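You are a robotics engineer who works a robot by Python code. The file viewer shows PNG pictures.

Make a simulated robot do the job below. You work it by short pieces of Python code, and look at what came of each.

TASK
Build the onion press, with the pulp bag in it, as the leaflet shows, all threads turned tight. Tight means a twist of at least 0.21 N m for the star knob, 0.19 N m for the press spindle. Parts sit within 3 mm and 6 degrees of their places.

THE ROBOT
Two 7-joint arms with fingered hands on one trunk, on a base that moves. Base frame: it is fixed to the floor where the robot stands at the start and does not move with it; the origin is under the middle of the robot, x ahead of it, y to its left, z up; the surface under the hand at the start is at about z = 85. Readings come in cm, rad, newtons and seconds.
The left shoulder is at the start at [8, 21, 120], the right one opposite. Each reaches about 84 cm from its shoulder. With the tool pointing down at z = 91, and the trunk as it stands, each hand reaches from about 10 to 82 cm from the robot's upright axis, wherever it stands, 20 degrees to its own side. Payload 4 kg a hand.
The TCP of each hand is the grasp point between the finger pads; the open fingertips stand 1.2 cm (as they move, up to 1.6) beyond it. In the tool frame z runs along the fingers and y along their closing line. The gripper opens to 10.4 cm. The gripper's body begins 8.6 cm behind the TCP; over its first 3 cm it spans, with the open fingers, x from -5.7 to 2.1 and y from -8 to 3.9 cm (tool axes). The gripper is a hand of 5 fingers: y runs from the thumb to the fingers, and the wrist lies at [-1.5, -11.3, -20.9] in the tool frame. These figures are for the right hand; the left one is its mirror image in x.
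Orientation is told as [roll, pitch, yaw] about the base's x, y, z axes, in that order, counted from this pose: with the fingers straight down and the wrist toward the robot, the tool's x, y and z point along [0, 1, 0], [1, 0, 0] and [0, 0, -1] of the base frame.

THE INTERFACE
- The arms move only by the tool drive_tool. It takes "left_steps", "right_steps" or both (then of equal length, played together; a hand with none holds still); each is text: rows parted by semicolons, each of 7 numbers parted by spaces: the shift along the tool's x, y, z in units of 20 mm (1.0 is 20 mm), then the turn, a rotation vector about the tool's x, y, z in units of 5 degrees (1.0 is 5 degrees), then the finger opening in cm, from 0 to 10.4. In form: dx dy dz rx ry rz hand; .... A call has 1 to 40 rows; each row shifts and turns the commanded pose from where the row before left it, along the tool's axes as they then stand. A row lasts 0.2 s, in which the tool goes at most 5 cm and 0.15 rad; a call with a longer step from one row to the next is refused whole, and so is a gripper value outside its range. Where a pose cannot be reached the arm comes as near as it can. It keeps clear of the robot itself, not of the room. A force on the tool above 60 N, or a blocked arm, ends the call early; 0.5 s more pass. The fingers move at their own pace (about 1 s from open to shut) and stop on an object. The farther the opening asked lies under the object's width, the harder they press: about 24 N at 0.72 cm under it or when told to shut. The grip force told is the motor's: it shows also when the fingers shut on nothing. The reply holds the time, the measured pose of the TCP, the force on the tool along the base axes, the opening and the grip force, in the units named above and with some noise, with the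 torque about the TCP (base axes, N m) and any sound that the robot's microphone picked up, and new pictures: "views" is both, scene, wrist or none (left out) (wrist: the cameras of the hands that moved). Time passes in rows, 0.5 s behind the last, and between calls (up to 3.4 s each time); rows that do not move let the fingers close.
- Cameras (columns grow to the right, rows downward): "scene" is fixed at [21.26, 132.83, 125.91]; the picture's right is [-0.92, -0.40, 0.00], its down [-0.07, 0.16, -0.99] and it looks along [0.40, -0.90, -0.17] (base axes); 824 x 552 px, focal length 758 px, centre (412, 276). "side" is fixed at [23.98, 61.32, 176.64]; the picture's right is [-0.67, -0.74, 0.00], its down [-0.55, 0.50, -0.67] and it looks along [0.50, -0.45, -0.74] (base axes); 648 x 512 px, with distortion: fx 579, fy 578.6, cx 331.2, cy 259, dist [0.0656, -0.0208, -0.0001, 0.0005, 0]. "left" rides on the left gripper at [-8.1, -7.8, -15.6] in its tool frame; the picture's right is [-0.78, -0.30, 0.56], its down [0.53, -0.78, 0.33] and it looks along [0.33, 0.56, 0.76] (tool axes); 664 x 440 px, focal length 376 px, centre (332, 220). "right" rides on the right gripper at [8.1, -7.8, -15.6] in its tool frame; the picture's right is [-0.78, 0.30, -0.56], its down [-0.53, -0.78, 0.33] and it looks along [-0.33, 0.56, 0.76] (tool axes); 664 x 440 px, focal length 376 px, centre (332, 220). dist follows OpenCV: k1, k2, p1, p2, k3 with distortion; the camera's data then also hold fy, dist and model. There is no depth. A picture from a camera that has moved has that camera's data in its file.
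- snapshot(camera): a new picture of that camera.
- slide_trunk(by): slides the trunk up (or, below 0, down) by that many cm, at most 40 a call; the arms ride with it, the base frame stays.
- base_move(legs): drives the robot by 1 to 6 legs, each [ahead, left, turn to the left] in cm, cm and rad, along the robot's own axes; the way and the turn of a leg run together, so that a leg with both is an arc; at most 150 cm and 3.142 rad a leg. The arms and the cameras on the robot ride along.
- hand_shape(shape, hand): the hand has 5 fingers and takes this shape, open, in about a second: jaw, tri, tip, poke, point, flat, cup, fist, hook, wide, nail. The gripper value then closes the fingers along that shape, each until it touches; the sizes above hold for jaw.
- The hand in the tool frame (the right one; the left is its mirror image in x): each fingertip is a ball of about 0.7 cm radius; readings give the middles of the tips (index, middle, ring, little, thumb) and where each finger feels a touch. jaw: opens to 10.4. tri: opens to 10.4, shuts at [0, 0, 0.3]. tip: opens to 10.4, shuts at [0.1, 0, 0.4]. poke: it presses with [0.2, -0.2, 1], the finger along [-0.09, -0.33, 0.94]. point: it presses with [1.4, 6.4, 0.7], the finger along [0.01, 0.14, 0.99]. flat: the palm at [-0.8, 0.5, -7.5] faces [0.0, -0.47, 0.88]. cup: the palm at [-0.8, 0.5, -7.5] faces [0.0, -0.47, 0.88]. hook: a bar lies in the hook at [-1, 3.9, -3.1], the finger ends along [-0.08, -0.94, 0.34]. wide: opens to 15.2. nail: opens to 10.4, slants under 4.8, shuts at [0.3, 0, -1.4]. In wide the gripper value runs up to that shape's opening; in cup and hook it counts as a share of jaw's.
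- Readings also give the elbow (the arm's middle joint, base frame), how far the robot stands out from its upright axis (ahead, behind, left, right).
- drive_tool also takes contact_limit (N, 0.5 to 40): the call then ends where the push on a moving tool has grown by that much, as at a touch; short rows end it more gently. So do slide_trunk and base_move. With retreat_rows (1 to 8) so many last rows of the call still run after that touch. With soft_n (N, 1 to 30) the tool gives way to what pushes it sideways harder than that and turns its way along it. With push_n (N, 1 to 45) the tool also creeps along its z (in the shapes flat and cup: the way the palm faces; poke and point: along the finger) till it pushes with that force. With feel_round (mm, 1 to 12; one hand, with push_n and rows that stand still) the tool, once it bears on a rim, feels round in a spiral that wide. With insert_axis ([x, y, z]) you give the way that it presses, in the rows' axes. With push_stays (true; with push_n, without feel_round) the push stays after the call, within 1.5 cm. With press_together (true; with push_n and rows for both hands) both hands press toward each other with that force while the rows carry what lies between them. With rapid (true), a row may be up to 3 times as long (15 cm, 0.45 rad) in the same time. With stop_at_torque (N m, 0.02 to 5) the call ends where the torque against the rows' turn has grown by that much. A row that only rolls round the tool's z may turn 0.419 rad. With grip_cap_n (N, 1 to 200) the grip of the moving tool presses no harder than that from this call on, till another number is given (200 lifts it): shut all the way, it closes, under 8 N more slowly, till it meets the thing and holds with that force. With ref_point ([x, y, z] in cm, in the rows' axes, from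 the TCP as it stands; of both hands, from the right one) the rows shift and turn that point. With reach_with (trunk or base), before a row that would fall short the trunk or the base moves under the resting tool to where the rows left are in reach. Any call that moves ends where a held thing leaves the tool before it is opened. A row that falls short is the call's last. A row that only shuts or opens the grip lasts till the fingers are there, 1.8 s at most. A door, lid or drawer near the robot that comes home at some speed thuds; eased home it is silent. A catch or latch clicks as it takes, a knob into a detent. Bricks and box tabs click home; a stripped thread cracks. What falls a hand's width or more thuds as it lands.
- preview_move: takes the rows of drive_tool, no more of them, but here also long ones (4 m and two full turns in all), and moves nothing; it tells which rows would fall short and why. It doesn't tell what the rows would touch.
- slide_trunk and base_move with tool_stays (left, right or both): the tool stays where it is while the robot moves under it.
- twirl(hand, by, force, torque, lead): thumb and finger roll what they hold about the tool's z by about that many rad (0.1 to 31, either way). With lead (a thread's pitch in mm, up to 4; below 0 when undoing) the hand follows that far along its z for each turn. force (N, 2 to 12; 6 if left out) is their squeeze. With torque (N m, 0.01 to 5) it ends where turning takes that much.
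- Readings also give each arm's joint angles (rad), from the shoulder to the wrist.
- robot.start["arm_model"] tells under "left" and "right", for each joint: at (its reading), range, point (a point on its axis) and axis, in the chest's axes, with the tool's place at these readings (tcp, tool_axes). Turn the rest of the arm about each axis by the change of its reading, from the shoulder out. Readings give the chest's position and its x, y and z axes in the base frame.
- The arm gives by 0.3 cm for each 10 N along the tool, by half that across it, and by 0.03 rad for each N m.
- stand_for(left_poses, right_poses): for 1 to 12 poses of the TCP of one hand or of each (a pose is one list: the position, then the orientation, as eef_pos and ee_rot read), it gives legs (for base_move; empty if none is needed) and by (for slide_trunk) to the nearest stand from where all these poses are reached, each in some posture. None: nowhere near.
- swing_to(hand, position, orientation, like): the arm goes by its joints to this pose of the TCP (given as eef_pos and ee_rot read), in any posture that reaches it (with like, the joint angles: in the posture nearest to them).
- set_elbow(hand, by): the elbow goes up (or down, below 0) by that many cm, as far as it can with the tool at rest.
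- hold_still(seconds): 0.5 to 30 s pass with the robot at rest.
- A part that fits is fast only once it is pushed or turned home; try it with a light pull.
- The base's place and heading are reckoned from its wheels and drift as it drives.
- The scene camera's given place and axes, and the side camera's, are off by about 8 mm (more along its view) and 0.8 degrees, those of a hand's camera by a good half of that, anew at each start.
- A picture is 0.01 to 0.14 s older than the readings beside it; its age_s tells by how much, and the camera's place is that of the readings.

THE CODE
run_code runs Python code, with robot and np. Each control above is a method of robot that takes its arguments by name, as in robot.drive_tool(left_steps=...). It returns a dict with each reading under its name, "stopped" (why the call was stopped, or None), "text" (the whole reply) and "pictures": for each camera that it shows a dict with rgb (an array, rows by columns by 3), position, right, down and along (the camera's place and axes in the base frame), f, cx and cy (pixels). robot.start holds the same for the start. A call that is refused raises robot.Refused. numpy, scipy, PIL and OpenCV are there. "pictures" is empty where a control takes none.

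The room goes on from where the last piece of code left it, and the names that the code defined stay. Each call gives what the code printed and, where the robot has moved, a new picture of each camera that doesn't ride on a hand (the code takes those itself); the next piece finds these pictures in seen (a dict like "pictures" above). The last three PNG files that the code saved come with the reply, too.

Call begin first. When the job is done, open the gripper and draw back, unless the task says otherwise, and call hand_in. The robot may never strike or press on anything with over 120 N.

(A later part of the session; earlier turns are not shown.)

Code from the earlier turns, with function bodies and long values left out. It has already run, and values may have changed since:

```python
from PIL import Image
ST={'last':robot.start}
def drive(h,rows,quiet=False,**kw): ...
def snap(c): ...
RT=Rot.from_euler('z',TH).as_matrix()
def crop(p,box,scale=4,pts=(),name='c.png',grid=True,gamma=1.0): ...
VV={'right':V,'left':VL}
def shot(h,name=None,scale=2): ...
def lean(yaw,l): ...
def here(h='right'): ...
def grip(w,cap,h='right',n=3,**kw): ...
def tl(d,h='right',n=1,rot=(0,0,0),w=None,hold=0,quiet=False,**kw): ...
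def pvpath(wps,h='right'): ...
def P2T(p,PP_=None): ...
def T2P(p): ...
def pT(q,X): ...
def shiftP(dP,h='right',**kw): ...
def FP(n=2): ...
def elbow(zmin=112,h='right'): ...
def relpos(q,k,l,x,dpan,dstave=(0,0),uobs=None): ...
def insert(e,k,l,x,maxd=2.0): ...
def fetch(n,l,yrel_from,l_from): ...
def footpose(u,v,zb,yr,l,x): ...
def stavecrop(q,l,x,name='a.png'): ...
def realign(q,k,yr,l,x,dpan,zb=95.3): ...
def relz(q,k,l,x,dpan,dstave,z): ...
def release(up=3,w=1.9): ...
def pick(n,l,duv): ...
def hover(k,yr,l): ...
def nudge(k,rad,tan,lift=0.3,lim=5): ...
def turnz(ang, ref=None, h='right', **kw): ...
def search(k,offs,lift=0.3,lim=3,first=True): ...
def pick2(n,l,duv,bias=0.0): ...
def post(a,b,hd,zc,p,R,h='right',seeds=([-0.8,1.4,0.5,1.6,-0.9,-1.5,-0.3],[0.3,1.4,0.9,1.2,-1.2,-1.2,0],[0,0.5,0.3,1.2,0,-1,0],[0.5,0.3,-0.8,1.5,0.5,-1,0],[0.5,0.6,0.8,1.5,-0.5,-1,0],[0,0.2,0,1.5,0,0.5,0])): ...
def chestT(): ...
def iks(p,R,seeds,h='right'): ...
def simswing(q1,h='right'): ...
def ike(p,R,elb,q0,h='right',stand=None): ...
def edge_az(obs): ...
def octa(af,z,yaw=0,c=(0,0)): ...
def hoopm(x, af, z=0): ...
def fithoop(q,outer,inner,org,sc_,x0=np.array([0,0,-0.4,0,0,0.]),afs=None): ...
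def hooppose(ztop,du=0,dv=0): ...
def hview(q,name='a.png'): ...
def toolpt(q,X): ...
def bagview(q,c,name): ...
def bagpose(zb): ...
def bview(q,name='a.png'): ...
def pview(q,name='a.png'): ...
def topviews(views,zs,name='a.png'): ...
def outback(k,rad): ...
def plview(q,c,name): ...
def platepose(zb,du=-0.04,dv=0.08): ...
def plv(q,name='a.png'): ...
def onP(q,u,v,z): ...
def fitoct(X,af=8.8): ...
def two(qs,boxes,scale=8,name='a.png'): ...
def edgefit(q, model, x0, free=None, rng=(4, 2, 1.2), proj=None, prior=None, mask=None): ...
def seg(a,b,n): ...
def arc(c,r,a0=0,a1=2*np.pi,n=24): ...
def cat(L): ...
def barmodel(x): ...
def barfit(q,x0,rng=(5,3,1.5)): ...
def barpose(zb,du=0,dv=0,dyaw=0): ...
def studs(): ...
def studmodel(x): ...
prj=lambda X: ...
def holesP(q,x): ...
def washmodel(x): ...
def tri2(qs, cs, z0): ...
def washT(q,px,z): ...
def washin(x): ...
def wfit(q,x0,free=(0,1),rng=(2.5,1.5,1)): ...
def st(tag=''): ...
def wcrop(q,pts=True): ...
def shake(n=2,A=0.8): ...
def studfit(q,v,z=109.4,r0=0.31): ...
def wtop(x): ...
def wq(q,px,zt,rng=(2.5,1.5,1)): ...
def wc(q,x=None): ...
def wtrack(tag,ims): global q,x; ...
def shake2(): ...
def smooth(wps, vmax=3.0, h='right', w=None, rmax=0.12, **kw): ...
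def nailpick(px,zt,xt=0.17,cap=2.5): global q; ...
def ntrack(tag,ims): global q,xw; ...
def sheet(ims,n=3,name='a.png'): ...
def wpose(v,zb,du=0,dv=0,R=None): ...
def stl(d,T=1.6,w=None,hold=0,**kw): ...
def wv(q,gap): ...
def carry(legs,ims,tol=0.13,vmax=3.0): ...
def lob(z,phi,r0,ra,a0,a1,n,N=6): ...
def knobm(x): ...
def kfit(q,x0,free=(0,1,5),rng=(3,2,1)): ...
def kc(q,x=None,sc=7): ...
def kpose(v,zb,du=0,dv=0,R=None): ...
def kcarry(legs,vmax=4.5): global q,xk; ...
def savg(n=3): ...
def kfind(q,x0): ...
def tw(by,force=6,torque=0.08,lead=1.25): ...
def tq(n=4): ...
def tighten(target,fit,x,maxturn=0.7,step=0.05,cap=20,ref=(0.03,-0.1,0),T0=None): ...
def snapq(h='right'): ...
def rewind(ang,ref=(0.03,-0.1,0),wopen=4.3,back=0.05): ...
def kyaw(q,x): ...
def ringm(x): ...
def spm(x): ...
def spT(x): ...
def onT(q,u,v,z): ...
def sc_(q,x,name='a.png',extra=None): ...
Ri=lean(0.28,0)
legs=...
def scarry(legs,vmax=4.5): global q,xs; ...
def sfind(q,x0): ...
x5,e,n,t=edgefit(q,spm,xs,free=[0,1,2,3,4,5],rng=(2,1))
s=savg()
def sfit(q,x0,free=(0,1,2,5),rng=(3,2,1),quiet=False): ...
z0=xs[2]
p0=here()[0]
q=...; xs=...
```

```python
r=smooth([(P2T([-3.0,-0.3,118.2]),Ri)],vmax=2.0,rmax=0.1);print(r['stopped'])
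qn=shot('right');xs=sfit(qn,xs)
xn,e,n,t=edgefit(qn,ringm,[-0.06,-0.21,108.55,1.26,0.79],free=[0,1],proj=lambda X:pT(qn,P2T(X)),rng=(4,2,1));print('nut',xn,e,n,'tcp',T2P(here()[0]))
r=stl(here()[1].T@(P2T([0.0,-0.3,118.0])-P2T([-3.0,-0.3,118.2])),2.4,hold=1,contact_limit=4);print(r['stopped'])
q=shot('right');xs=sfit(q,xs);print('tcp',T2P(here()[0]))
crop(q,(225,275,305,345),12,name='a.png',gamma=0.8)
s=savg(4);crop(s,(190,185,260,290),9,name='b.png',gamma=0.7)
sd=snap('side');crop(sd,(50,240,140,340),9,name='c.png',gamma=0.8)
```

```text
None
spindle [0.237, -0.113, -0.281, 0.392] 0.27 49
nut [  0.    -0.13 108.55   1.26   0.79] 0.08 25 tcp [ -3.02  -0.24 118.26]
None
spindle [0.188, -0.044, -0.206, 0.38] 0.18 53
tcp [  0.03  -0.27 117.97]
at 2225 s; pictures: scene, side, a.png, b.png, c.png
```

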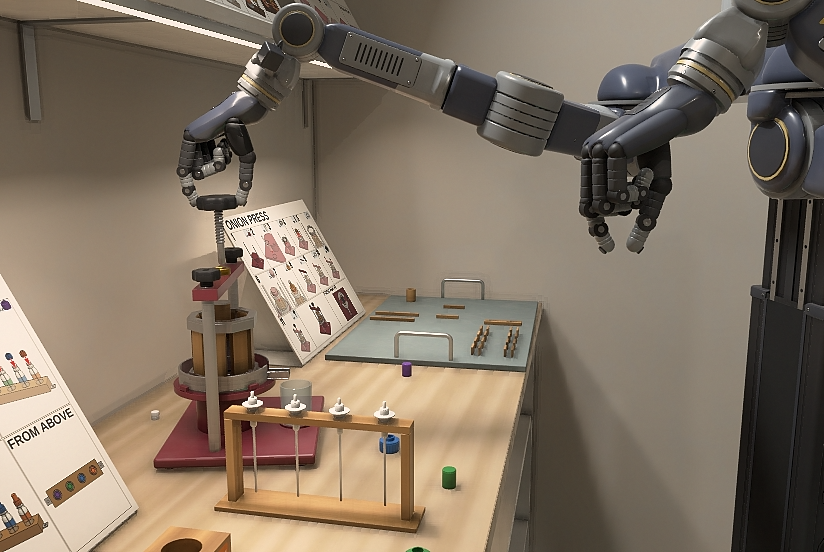

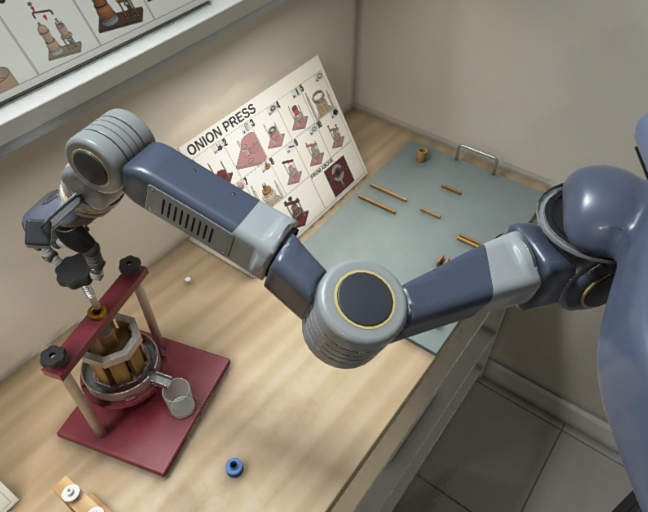

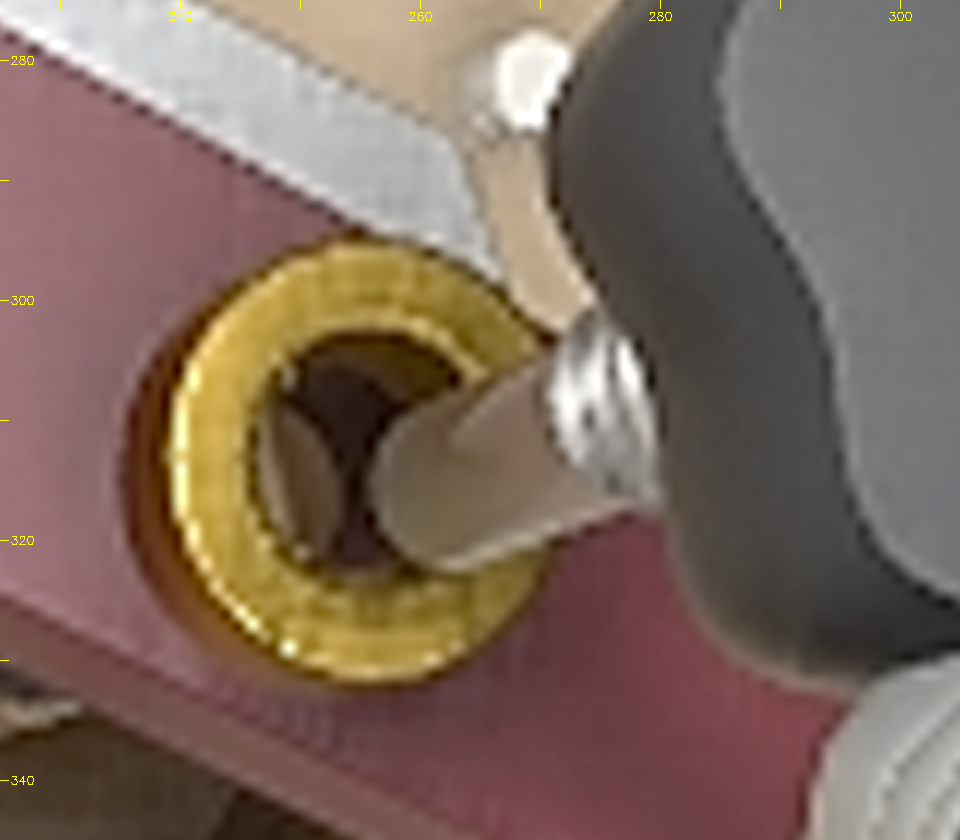

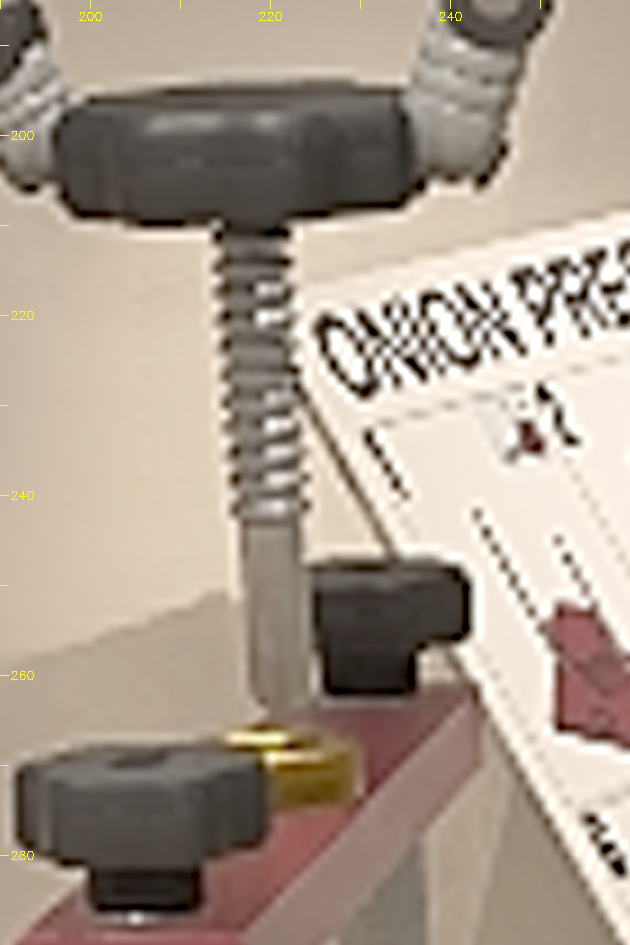

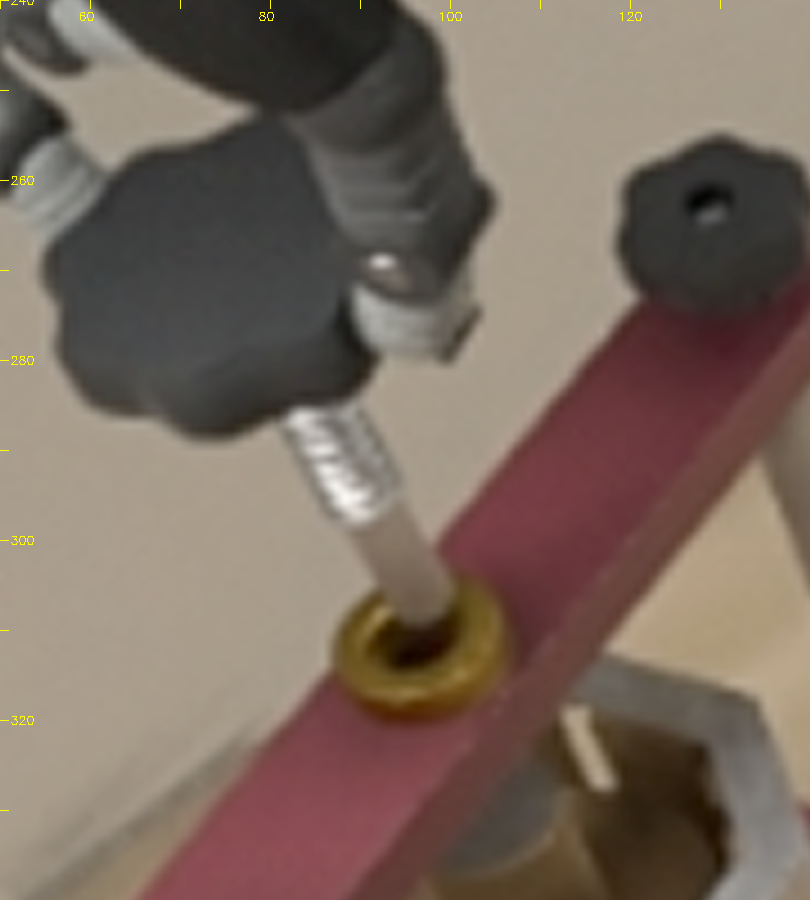

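```python
N0=np.array([0,-0.13,108.55])
def Jp(c,X=N0):
    u0=pT(c,P2T(X))[0];return np.array([(pT(c,P2T(X+0.1*e))[0]-u0)/0.1 for e in np.eye(3)]).T,u0
xn,e,n,t=edgefit(q,ringm,[0,-0.13,108.55,1.26,0.79],free=[0,1],proj=lambda X:pT(q,P2T(X)),rng=(4,2,1),mask=lambda u:u[:,0]<262);print(xn,e,n,pT(q,P2T(xn[:3])))
obs=[(q,np.array([262.3,315.4])-pT(q,P2T(xn[:3]))[0]),(s,np.array([220.6-220.0,263.0-268.5])),(sd,np.array([97.0-96.7,306.3-311.0]))]
A=np.vstack([Jp(c)[0] for c,_ in obs]);b=np.concatenate([d for _,d in obs]);d,*_=np.linalg.lstsq(A,b,rcond=None);print('tip - nut',d,(A@d-b).round(2))
print(A.round(1))
# top centre
top=toolpt(q,xs[:3]);print('top',top,'top - nut',top-xn[:3])
# pitch
g=s['rgb'].astype(float).mean(2);vs=np.arange(212,242);prof=np.array([g[v,int(round(216+0.054*(v-211)))-1:int(round(216+0.054*(v-211)))+2].mean() for v in vs]);prof-=np.polyval(np.polyfit(vs,prof,2),vs)
per=np.arange(2.05,4.5,0.02);amp=[abs((prof*np.exp(2j*np.pi*vs/p_)).sum()) for p_ in per];pp=per[np.argmax(amp)];print('period px',pp,'cm',pp/abs(Jp(s,N0+[0,0,5])[0][1,2]))
```

```text
[  0.    -0.11 108.55   1.26   0.79] 0.19 25 [[255.98 313.27]]
tip - nut [-0.12 -0.28  0.7 ] [ 0.27 -0.27  0.44 -0.06  0.12  0.52]
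[[  5.7 -11.8   5.6]
 [-12.8  -6.3  -2. ]
 [ -7.6  -1.3  -0.3]
 [  0.1   1.3  -7.4]
 [ -5.9  -4.2  -2.1]
 [ -1.8   5.2  -4.2]]
top [ -0.01  -0.08 118.18] top - nut [-0.01  0.03  9.63]
period px 2.9900000000000007 cm 0.3985398112861524
at 2225 s; pictures: none, as the robot has not moved
```

```python
tl([0,0,0],n=4,rot=(-0.012,0.033,0),ref_point=[0.2,-0.05,-0.2],hold=3,quiet=True)
q=shot('right');xs=sfit(q,xs);print('tcp',T2P(here()[0]),'top',toolpt(q,xs[:3]))
xn,e,n,t=edgefit(q,ringm,[0,-0.13,108.55,1.26,0.79],free=[0,1],proj=lambda X:pT(q,P2T(X)),rng=(4,2,1),mask=lambda u:u[:,0]<pT(q,P2T(N0))[0][0]+6);print(xn,e,n,pT(q,P2T(xn[:3])))
a=crop(q,(225,275,305,345),10,name=None,gamma=0.8)
s=savg(4);b=crop(s,(195,190,250,277.5),8,name=None,gamma=0.7)
sd=snap('side');c=crop(sd,(75,275,120,325),14,name=None,gamma=0.8)
Image.fromarray(np.hstack([a,b[:700],c])).save('a.png')
```

```text
spindle [0.259, -0.101, -0.301, 0.388] 0.16 46
tcp [  0.01  -0.23 118.03] top [ -0.09   0.01 118.34]
[  0.    -0.08 108.55   1.26   0.79] 0.23 26 [[259.32 316.17]]
Traceback (most recent call last):
  File "code281", line 7, in <module>
    Image.fromarray(np.hstack([a,b[:700],c])).save('a.png')
                    ~~~~~~~~~^^^^^^^^^^^^^^^
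ValueError: all the input array dimensions except for the concatenation axis must match exactly, but along dimension 0, the array at index 0 has size 700 and the array at index 1 has size 696
at 2227 s; pictures: scene, side
```

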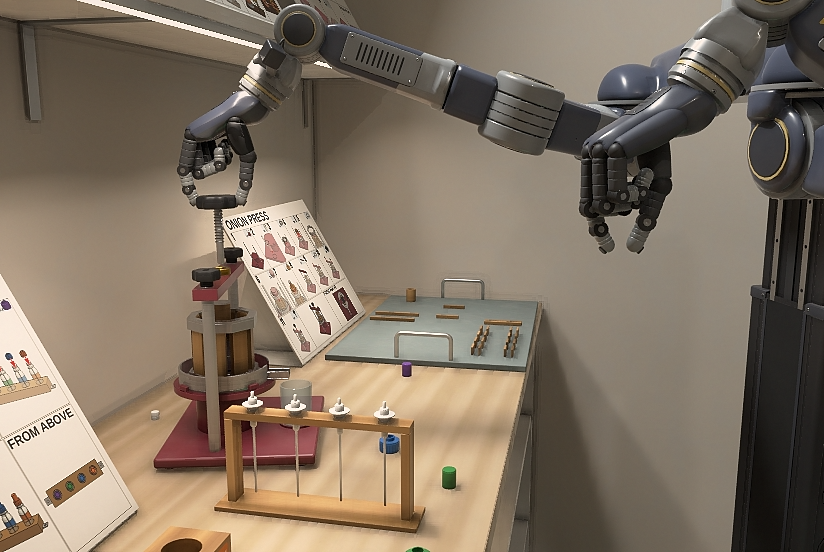

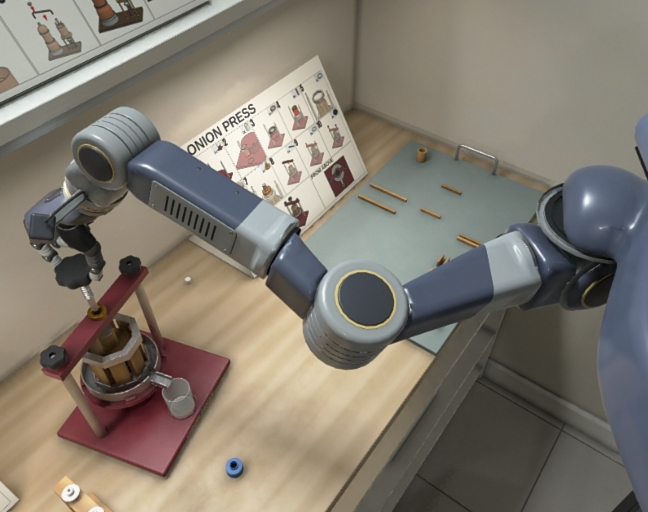

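```python
def three(q,name='a.png',box=(225,275,305,345)):
    global s,sd
    a=crop(q,box,10,name=None,gamma=0.8)
    s=savg(4);b=crop(s,(195,190,250,278),8,name=None,gamma=0.7)
    sd=snap('side');c=crop(sd,(75,275,120,325),14,name=None,gamma=0.8)
    Image.fromarray(np.hstack([a,b[:700],c])).save(name)
three(q)
```

```text
at 2227 s; pictures: a.png
```

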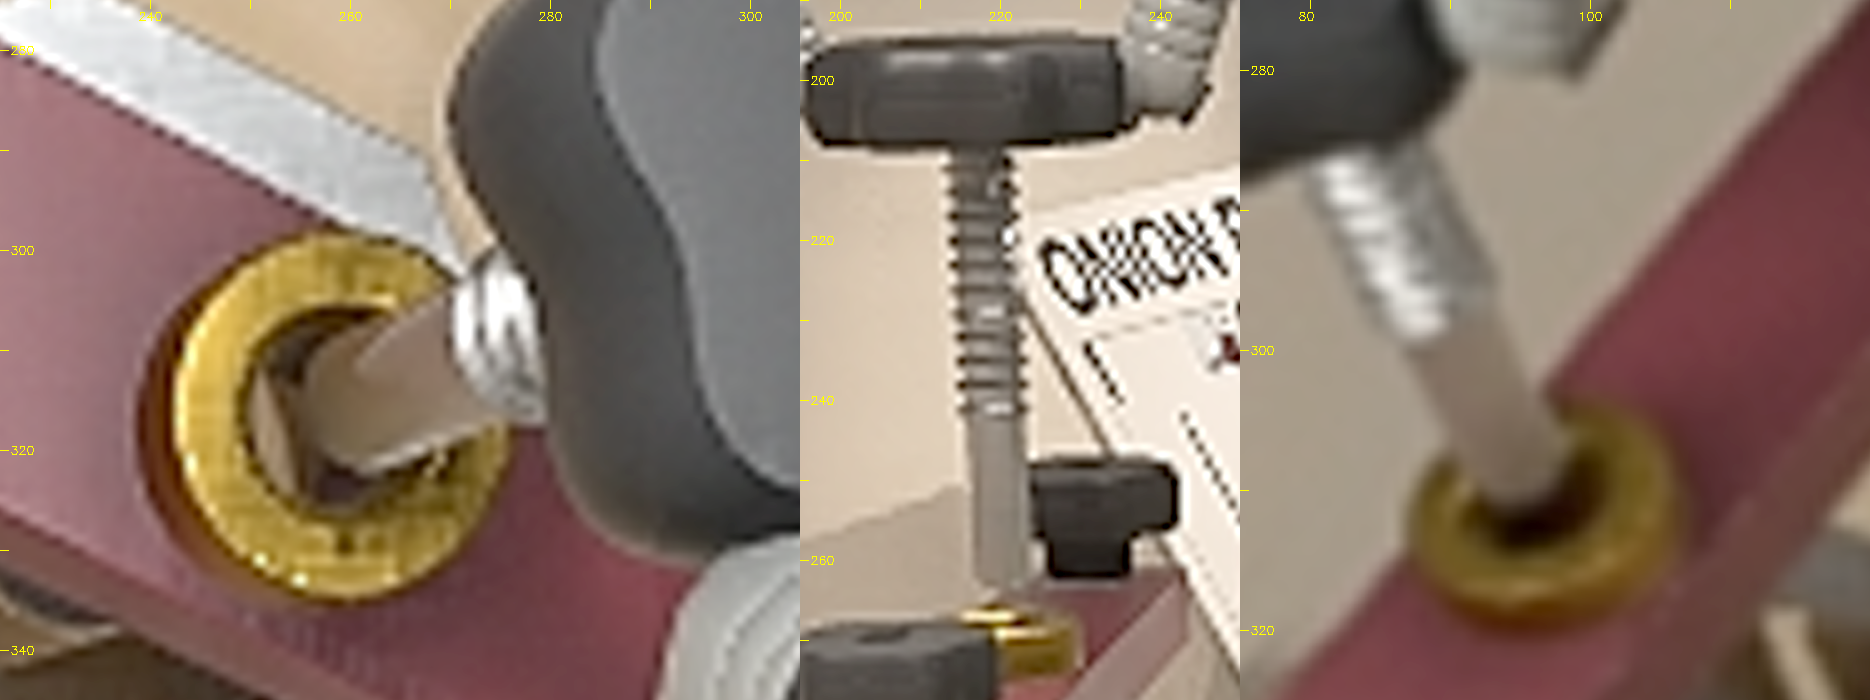

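```python
shiftP([0.05,-0.08,0],hold=1,quiet=True)
T0,F0=tq(4);print(T0,F0)
r=shiftP([0,0,-2.0],n=8,contact_limit=2.5,quiet=True);print(r['stopped'],T2P(here()[0]))
T,F=tq(3);print(T-T0,F-F0)
q=shot('right');xs=sfit(q,xs);three(q,'a.png')
if not r['stopped']:
    r=shiftP([0,0,-3.0],n=20,contact_limit=2.0,quiet=True);print(r['stopped'],T2P(here()[0]),[l for l in r['text'].split('\n') if 'heard' in l])
    T,F=tq(4);print(T-T0,F-F0)
    q=shot('right');xs=sfit(q,xs);three(q,'b.png',box=(245,265,325,335));print('top',toolpt(q,xs[:3]))
```

```text
[0.   0.01 0.  ] [ 0.05 -0.1   0.95]
None [ -0.01  -0.27 115.95]
[ 0.01 -0.01 -0.  ] [-0.09  0.22  0.07]
spindle [0.219, -0.08, -0.272, 0.389] 0.37 54
right pos [ 85.28  51.72 114.56] rot [0.036, -0.007, 0.487] F [-0.6, -0.2, -1.3] T [0.03, -0.03, 0.02] w 4.14 g 17.5 stop stopped in row 12 (right hand): the force on the tool changed by as much as was asked; the commanded pose now lies on the row's line, as far along as the tool got
   > right_touch: [[-0.03, 2.44, 0.34], -, -, -, [-0.01, -2.6, 0.34]]
   > right joints allow a turn about the tool's z of: [0.873, -1.222]
   > stopped in row 12 (right hand): the force on the tool changed by as much as was asked; the commanded pose now lies on the row's line, as far along as the tool got
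stopped in row 12 (right hand): the force on the tool changed by as much as was asked; the commanded pose now lies on the row's line, as far along as the tool got [  0.12  -0.38 114.51] []
[-0.05  0.   -0.  ] [ 1.25 -0.41 -0.64]
spindle [0.293, -0.187, -0.376, 0.38] 0.2 48
top [ -0.07  -0.11 114.9 ]
at 2239 s; pictures: scene, side, a.png, b.png
```

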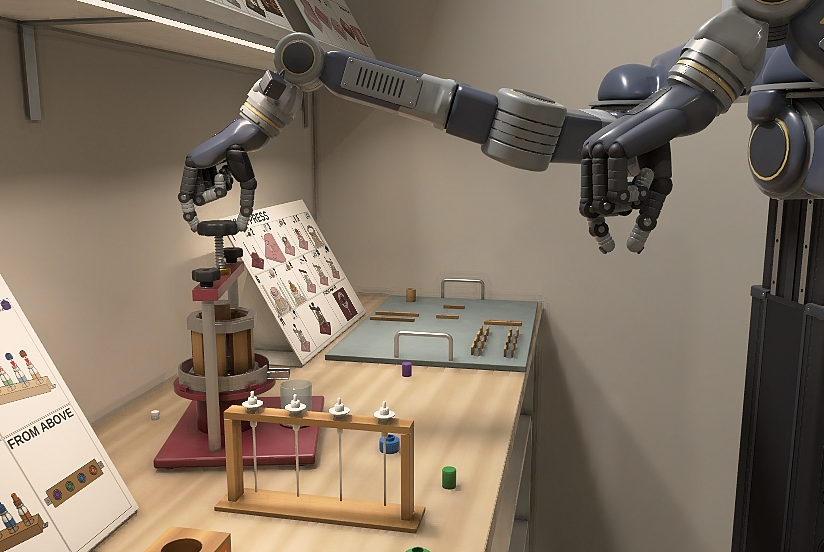

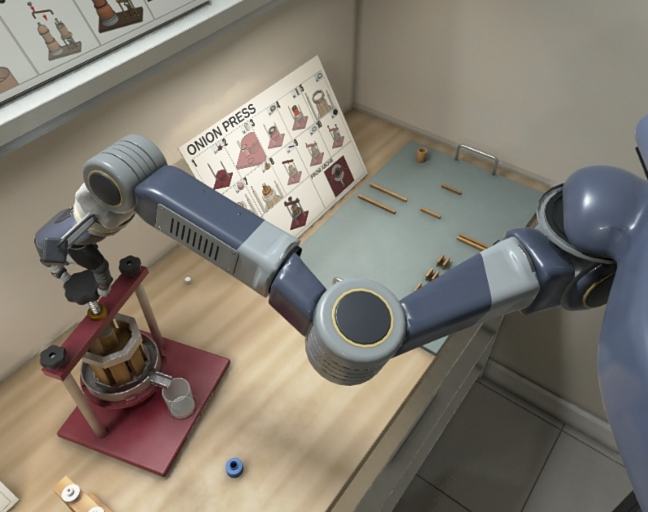

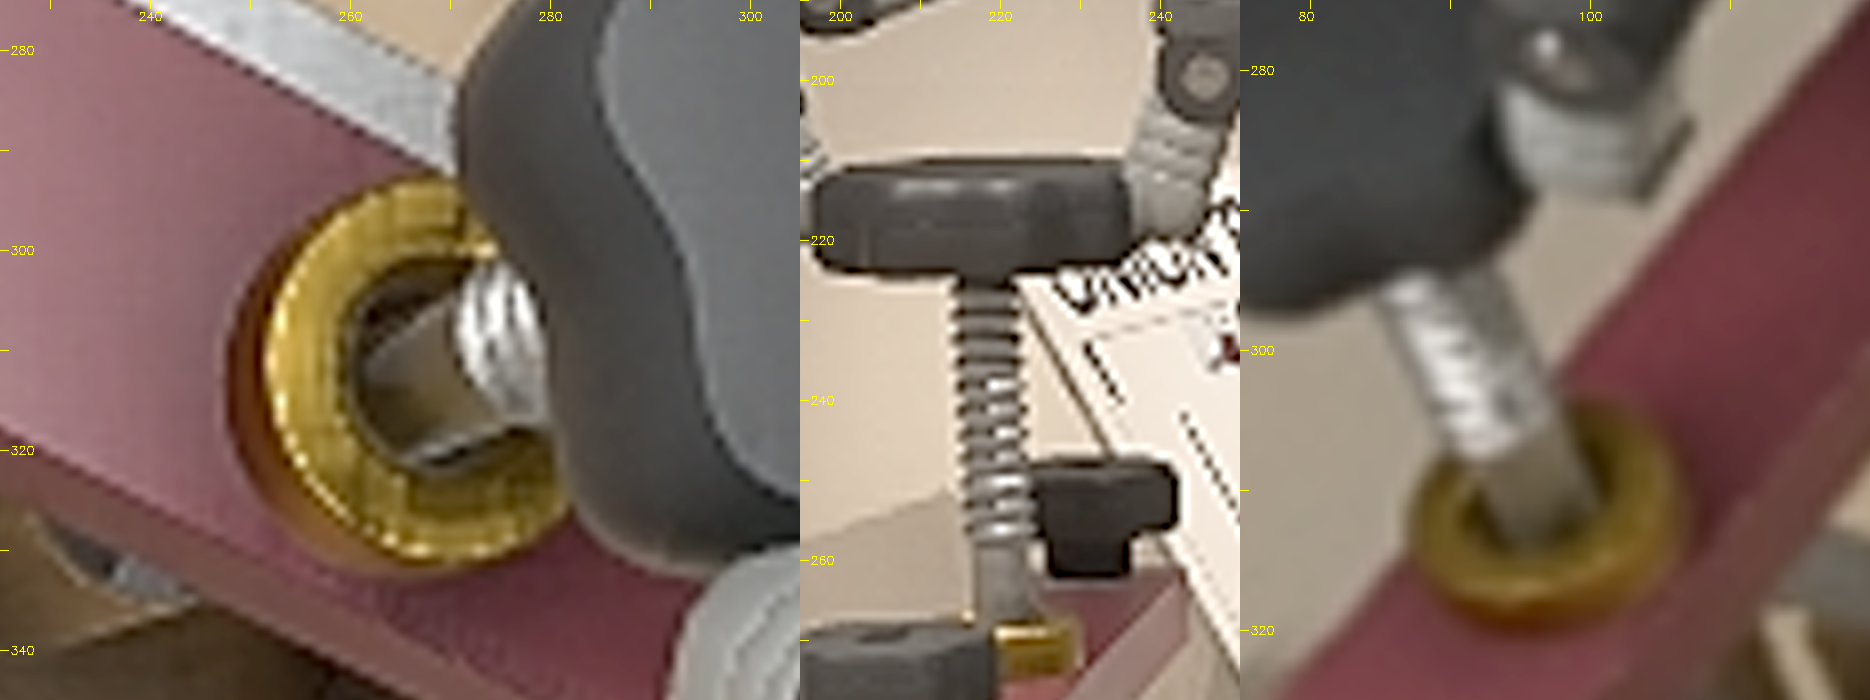

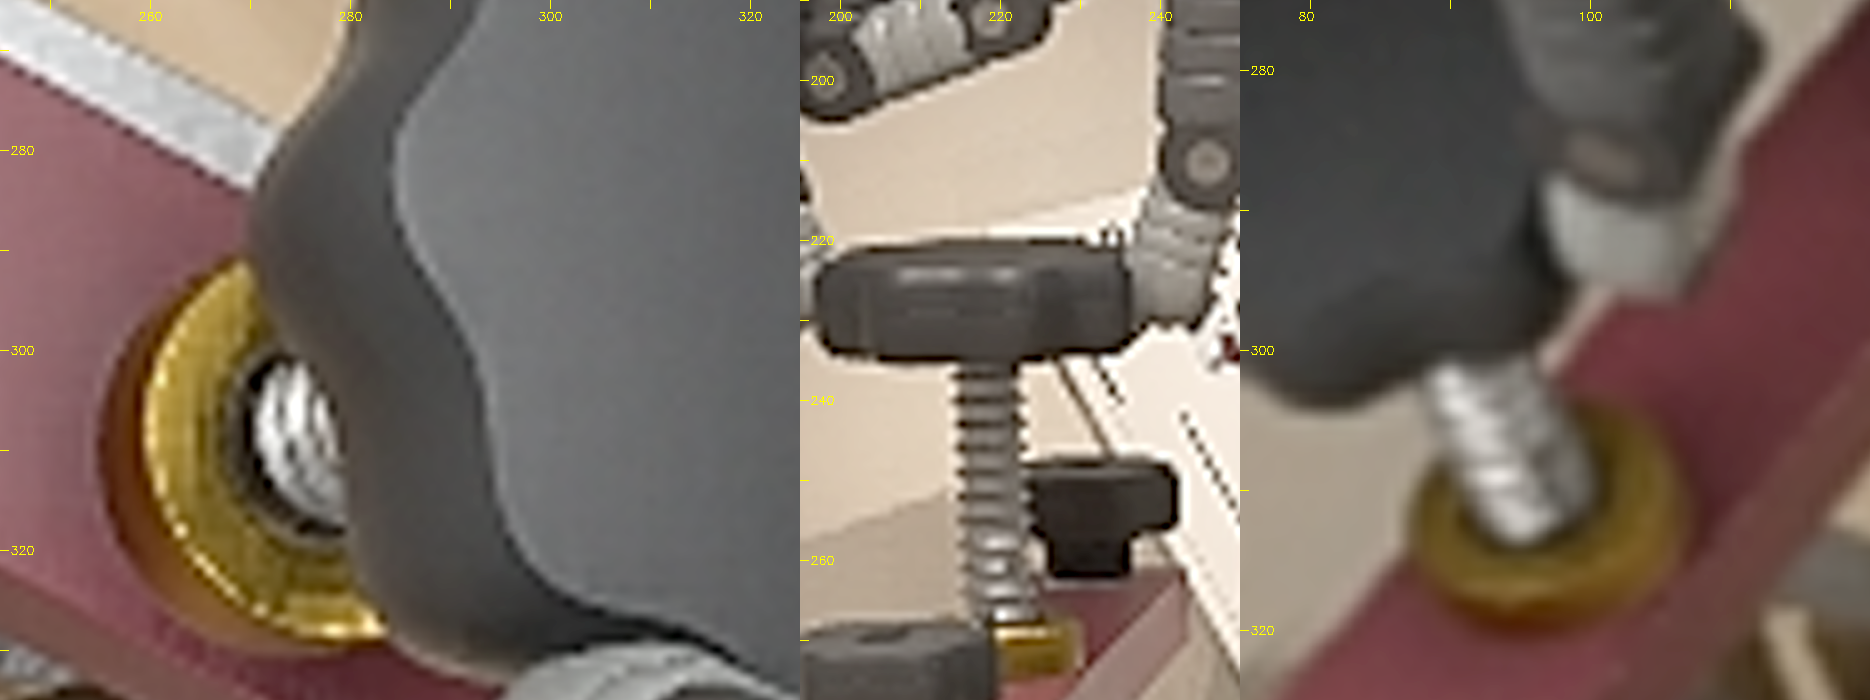

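```python
def axis_turn(ang,dz=0,n=None,ref=(0.22,-0.08,0),**kw):
    ax=here()[1].T@np.array([0,0,-1.]);n=n or int(np.ceil(abs(ang)/0.08))
    return tl(ax*dz,n=n,rot=tuple(ax*ang),ref_point=list(ref),quiet=True,**kw)
Te,Fe=T0.copy(),F0.copy()
for k in range(2):
    r=axis_turn(0.38,0.06,stop_at_torque=0.12);T,F=tq(4);q=shot('right');xs=sfit(q,xs)
    print(r['stopped'],[l for l in r['text'].split('\n') if 'heard' in l],'T',T-Te,'F',F-Fe,'top',toolpt(q,xs[:3]))
    if r['stopped']: break
three(q,'a.png',box=(245,265,325,335))
r=shiftP([0,0,0.25],n=5,contact_limit=5,quiet=True);T,F=tq(4);q=shot('right');xs=sfit(q,xs);print('pull',r['stopped'],'T',T-Te,'F',F-Fe,'top',toolpt(q,xs[:3]),T2P(here()[0]))
three(q,'b.png',box=(245,265,325,335))
```

```text
spindle [0.295, -0.192, -0.359, 0.369] 0.21 46
None [] T [-0.04  0.   -0.05] F [ 1.36 -1.38 -0.95] top [ -0.08  -0.07 114.92]
spindle [0.262, -0.159, -0.26, 0.391] 0.25 45
None [] T [-0.   -0.01 -0.05] F [ 0.1  -2.25 -1.63] top [ -0.01  -0.12 114.77]
spindle [0.211, -0.151, -0.168, 0.4] 0.31 48
pull None T [ 0.01 -0.02  0.01] F [-1.39 -1.93  4.46] top [ -0.05  -0.07 114.81] [ -0.08  -0.32 114.63]
at 2251 s; pictures: scene, side, a.png, b.png
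```

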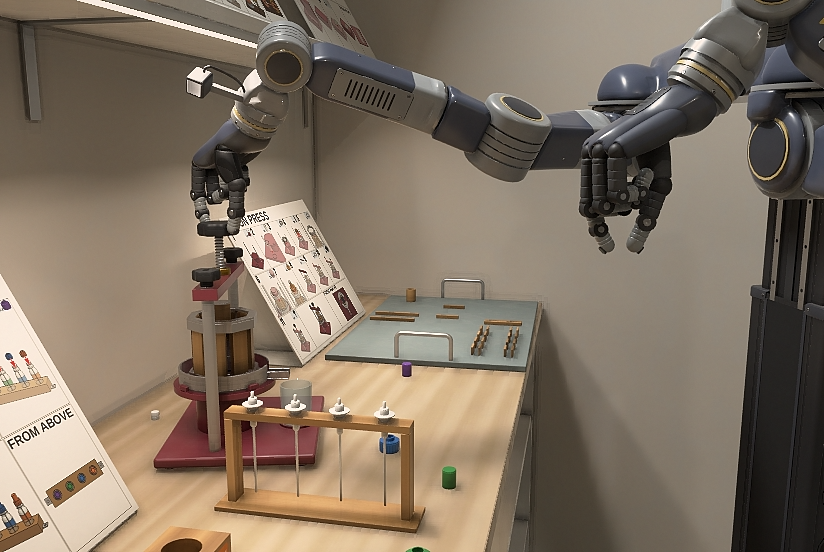

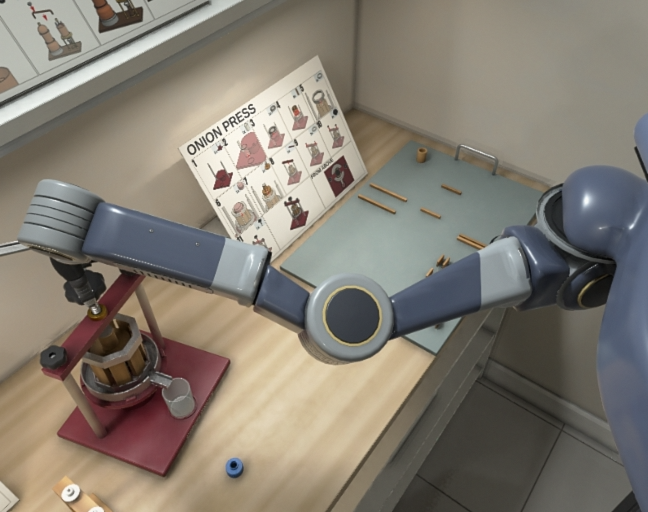

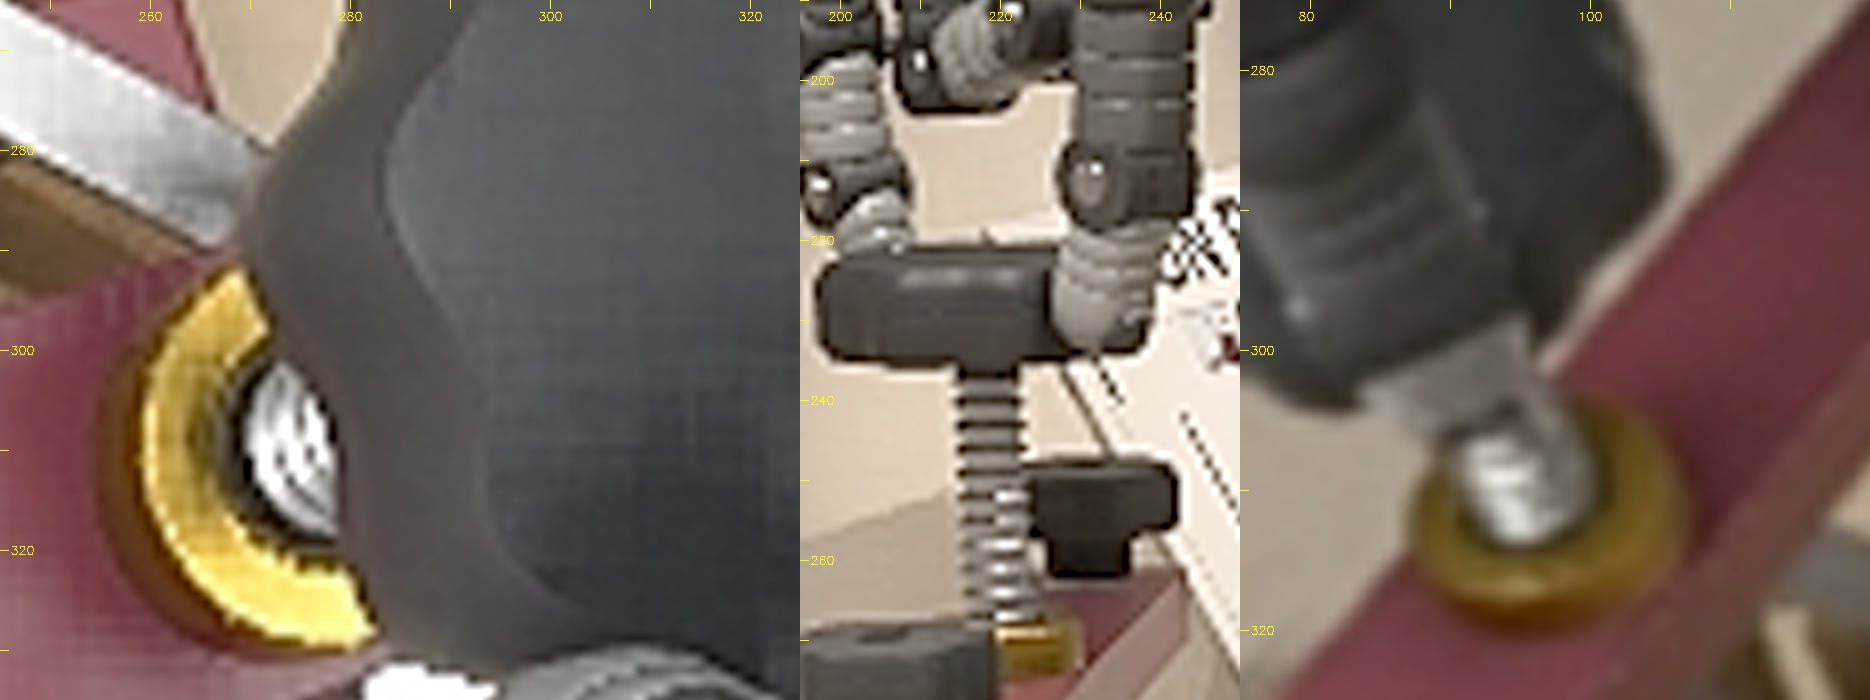

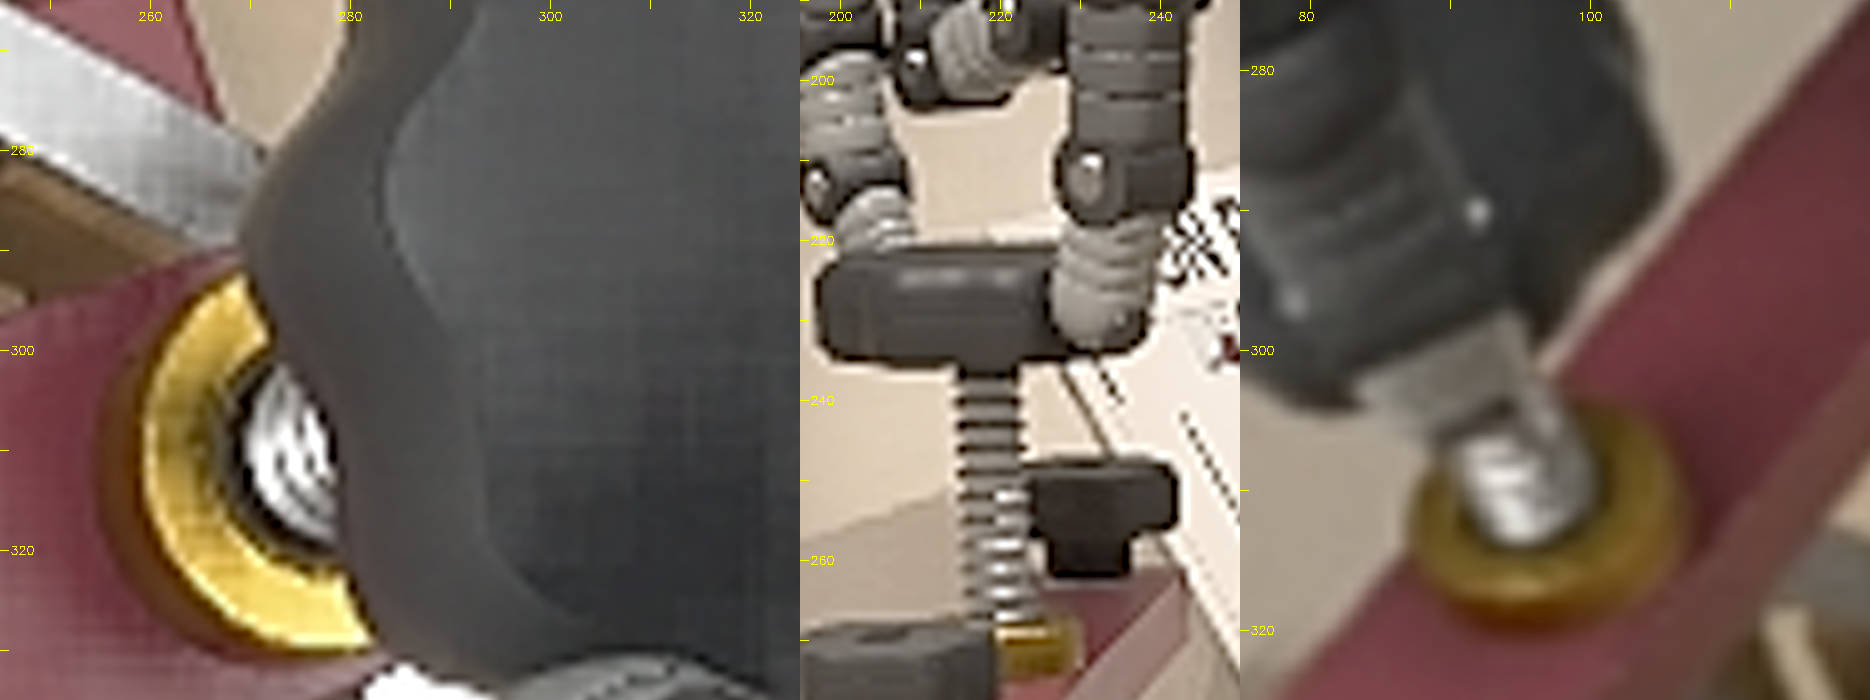

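```python
shiftP([0,0,-0.17],n=2,quiet=True);grip(0,6,n=2,quiet=True)
drive('right',[[0,0,0,0,0,0,w] for w in (4.9,5.5,6.2,6.2,6.2)],quiet=True);grip(6.2,200,n=1,quiet=True)
q=shot('right');xs=sfit(q,xs);top=toolpt(q,xs[:3]);print('top',top);st('open')
def syaw(q,x):
    d=RT.T@q['R']@[np.cos(x[5]),np.sin(x[5]),0];return np.arctan2(d[1],d[0])%(np.pi/4)
print('lobe yaw',syaw(q,xs))
Ri=lean(0.28,0)
r=smooth([(P2T([-0.04,-0.1,114.8-0.42])-Ri@[0.03,-0.08,0],Ri)],vmax=2,rmax=0.3);print(r['stopped'])
def sfind(q,c=(0.05,-0.08,-0.42)):
    best=None
    for ph in np.arange(0,0.785,0.1):
      for dz in (0,0.25,-0.25):
        x,e,n,t=edgefit(q,spm,[c[0],c[1],c[2]+dz,0,0,ph,2.42,0.15],free=[0,1,2,5],rng=(3,1.5));sc=n/(0.15+e)
        if best is None or sc>best[0]: best=(sc,x,e,n)
    x,e,n,t=edgefit(q,spm,best[1],free=[0,1,2,5],rng=(1.5,1));x[5]%=np.pi/4
    print('spindle',x[[0,1,2,5]].round(3).tolist(),e,n,'top',toolpt(q,x[:3]),'lobe yaw',round(syaw(q,x),3));return x
q=shot('right');xs=sfind(q);sc_(q,xs)
s=savg(4);crop(s,(185,200,260,340),7,name='b.png',gamma=0.6)
```

```text
spindle [0.255, -0.227, -0.274, 0.391] 0.33 44
top [  0.02  -0.05 114.87]
open tips [0.03, 3.78, 0.38] [-0.04, -3.9, 0.32] touch None w 6.31 g 0.1
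lobe yaw 0.6964490040490456
None
spindle [-0.067, 0.043, -0.421, 0.374] 0.22 49 top [  0.04  -0.17 114.81] lobe yaw 0.69
at 2260 s; pictures: scene, side, a.png, b.png
```

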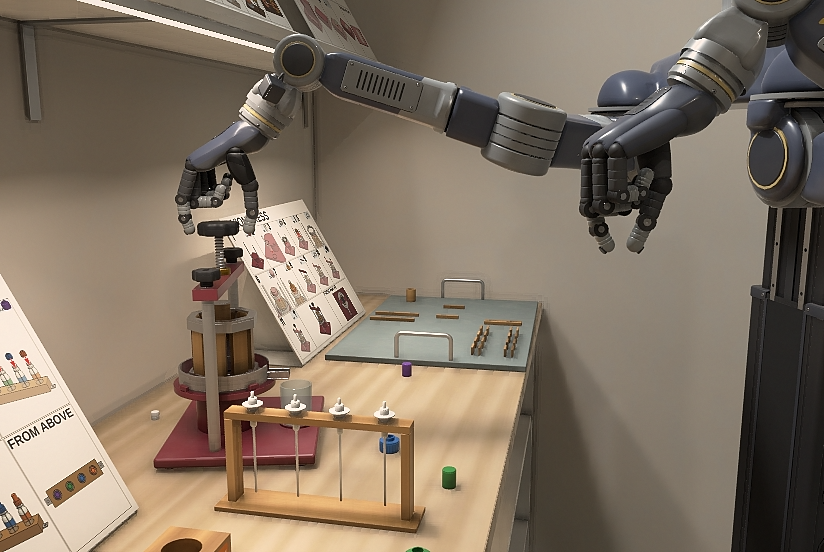

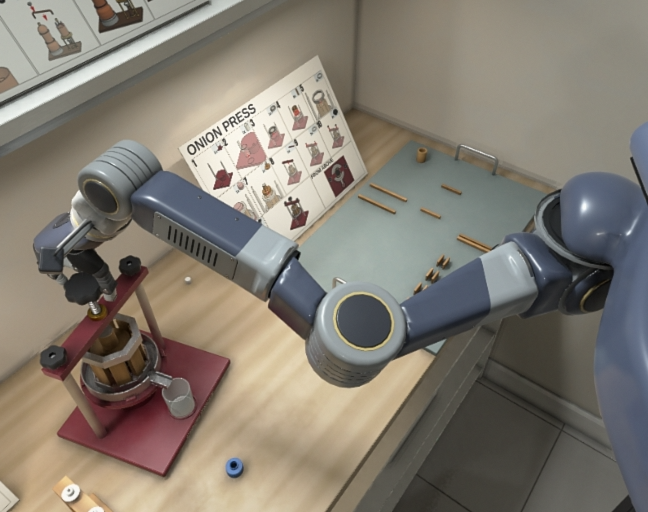

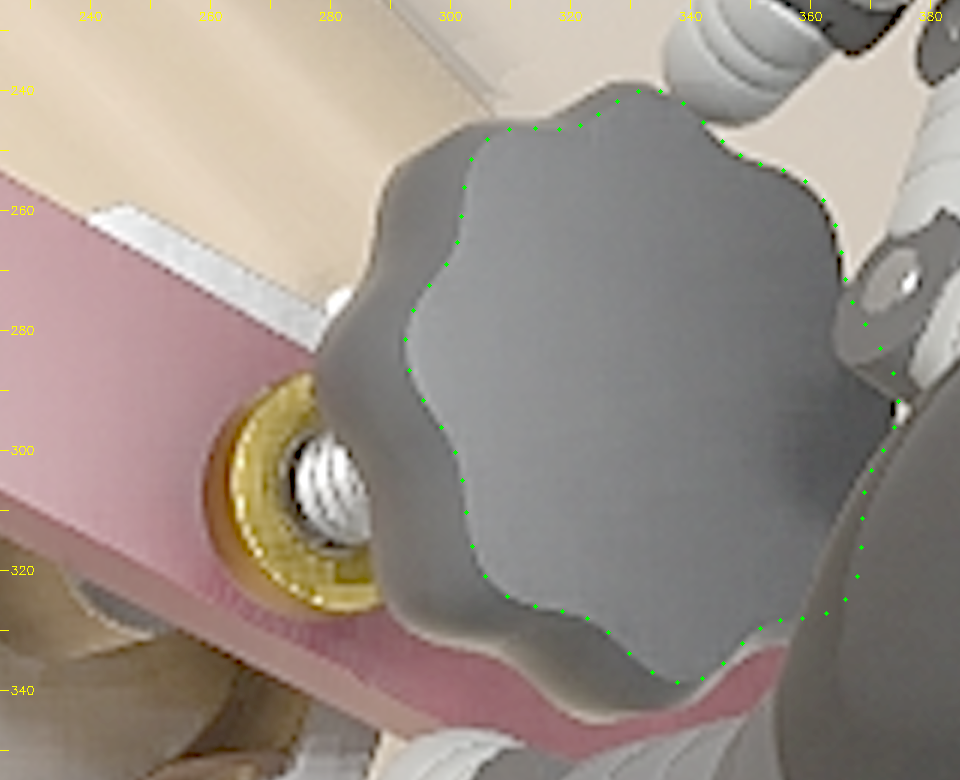

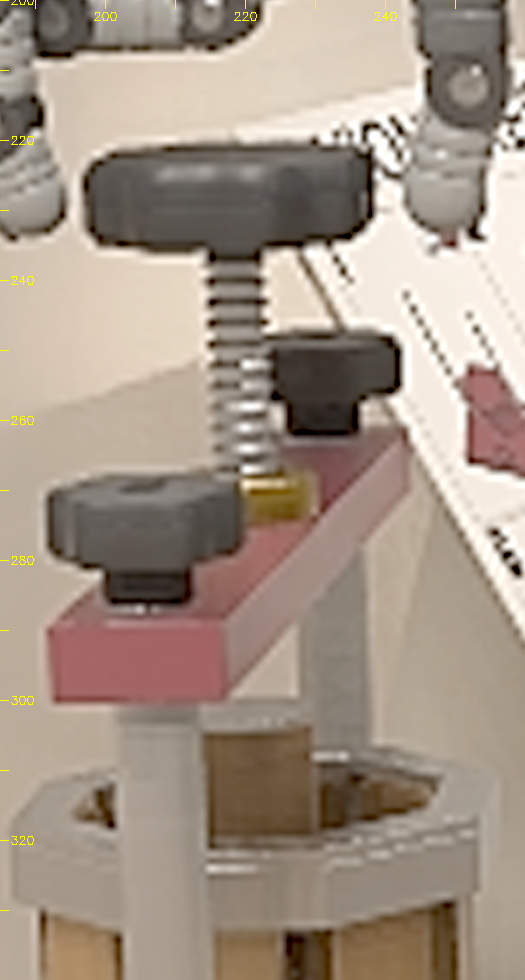

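```python
tl([-0.08,0.11,0.03],hold=2,quiet=True)
r=tw(6.3,force=7,torque=0.12,lead=4.0)
q=shot('right');xs=sfind(q);sc_(q,xs);st('x');print(T2P(here()[0]))
s=savg(4);crop(s,(185,200,260,340),7,name='b.png',gamma=0.6)
```

```text
['time_s: 2285.8', 'right_eef_pos: [85.2, 51.81, 113.9]', 'right_ee_rot: [0.004, 0.001, 0.485]', 'right_contact_force: [-0.9, -0.6, -0.5]', 'right_mean force: [0.5, -0.22, 0.19]', 'right_torque: [0.02, 0.03, 0.03]', 'right_width: 4.65', 'right_grip_force: 0.1', 'right_joint angles: [-0.597, 1.665, 1.26, 0.819, -1.363, -1.216, -0.089]', 'fingers rolled: 6.318', 'strokes: 11']
spindle [0.028, -0.059, -0.348, 0.273] 0.16 53 top [  0.03  -0.26 114.21] lobe yaw 0.006
x tips [0.02, 3.42, 0.45] [-0.03, -3.56, 0.3] touch None w 5.44 g 0.1
[  0.09  -0.28 113.86]
at 2286 s; pictures: scene, side, a.png, b.png
```

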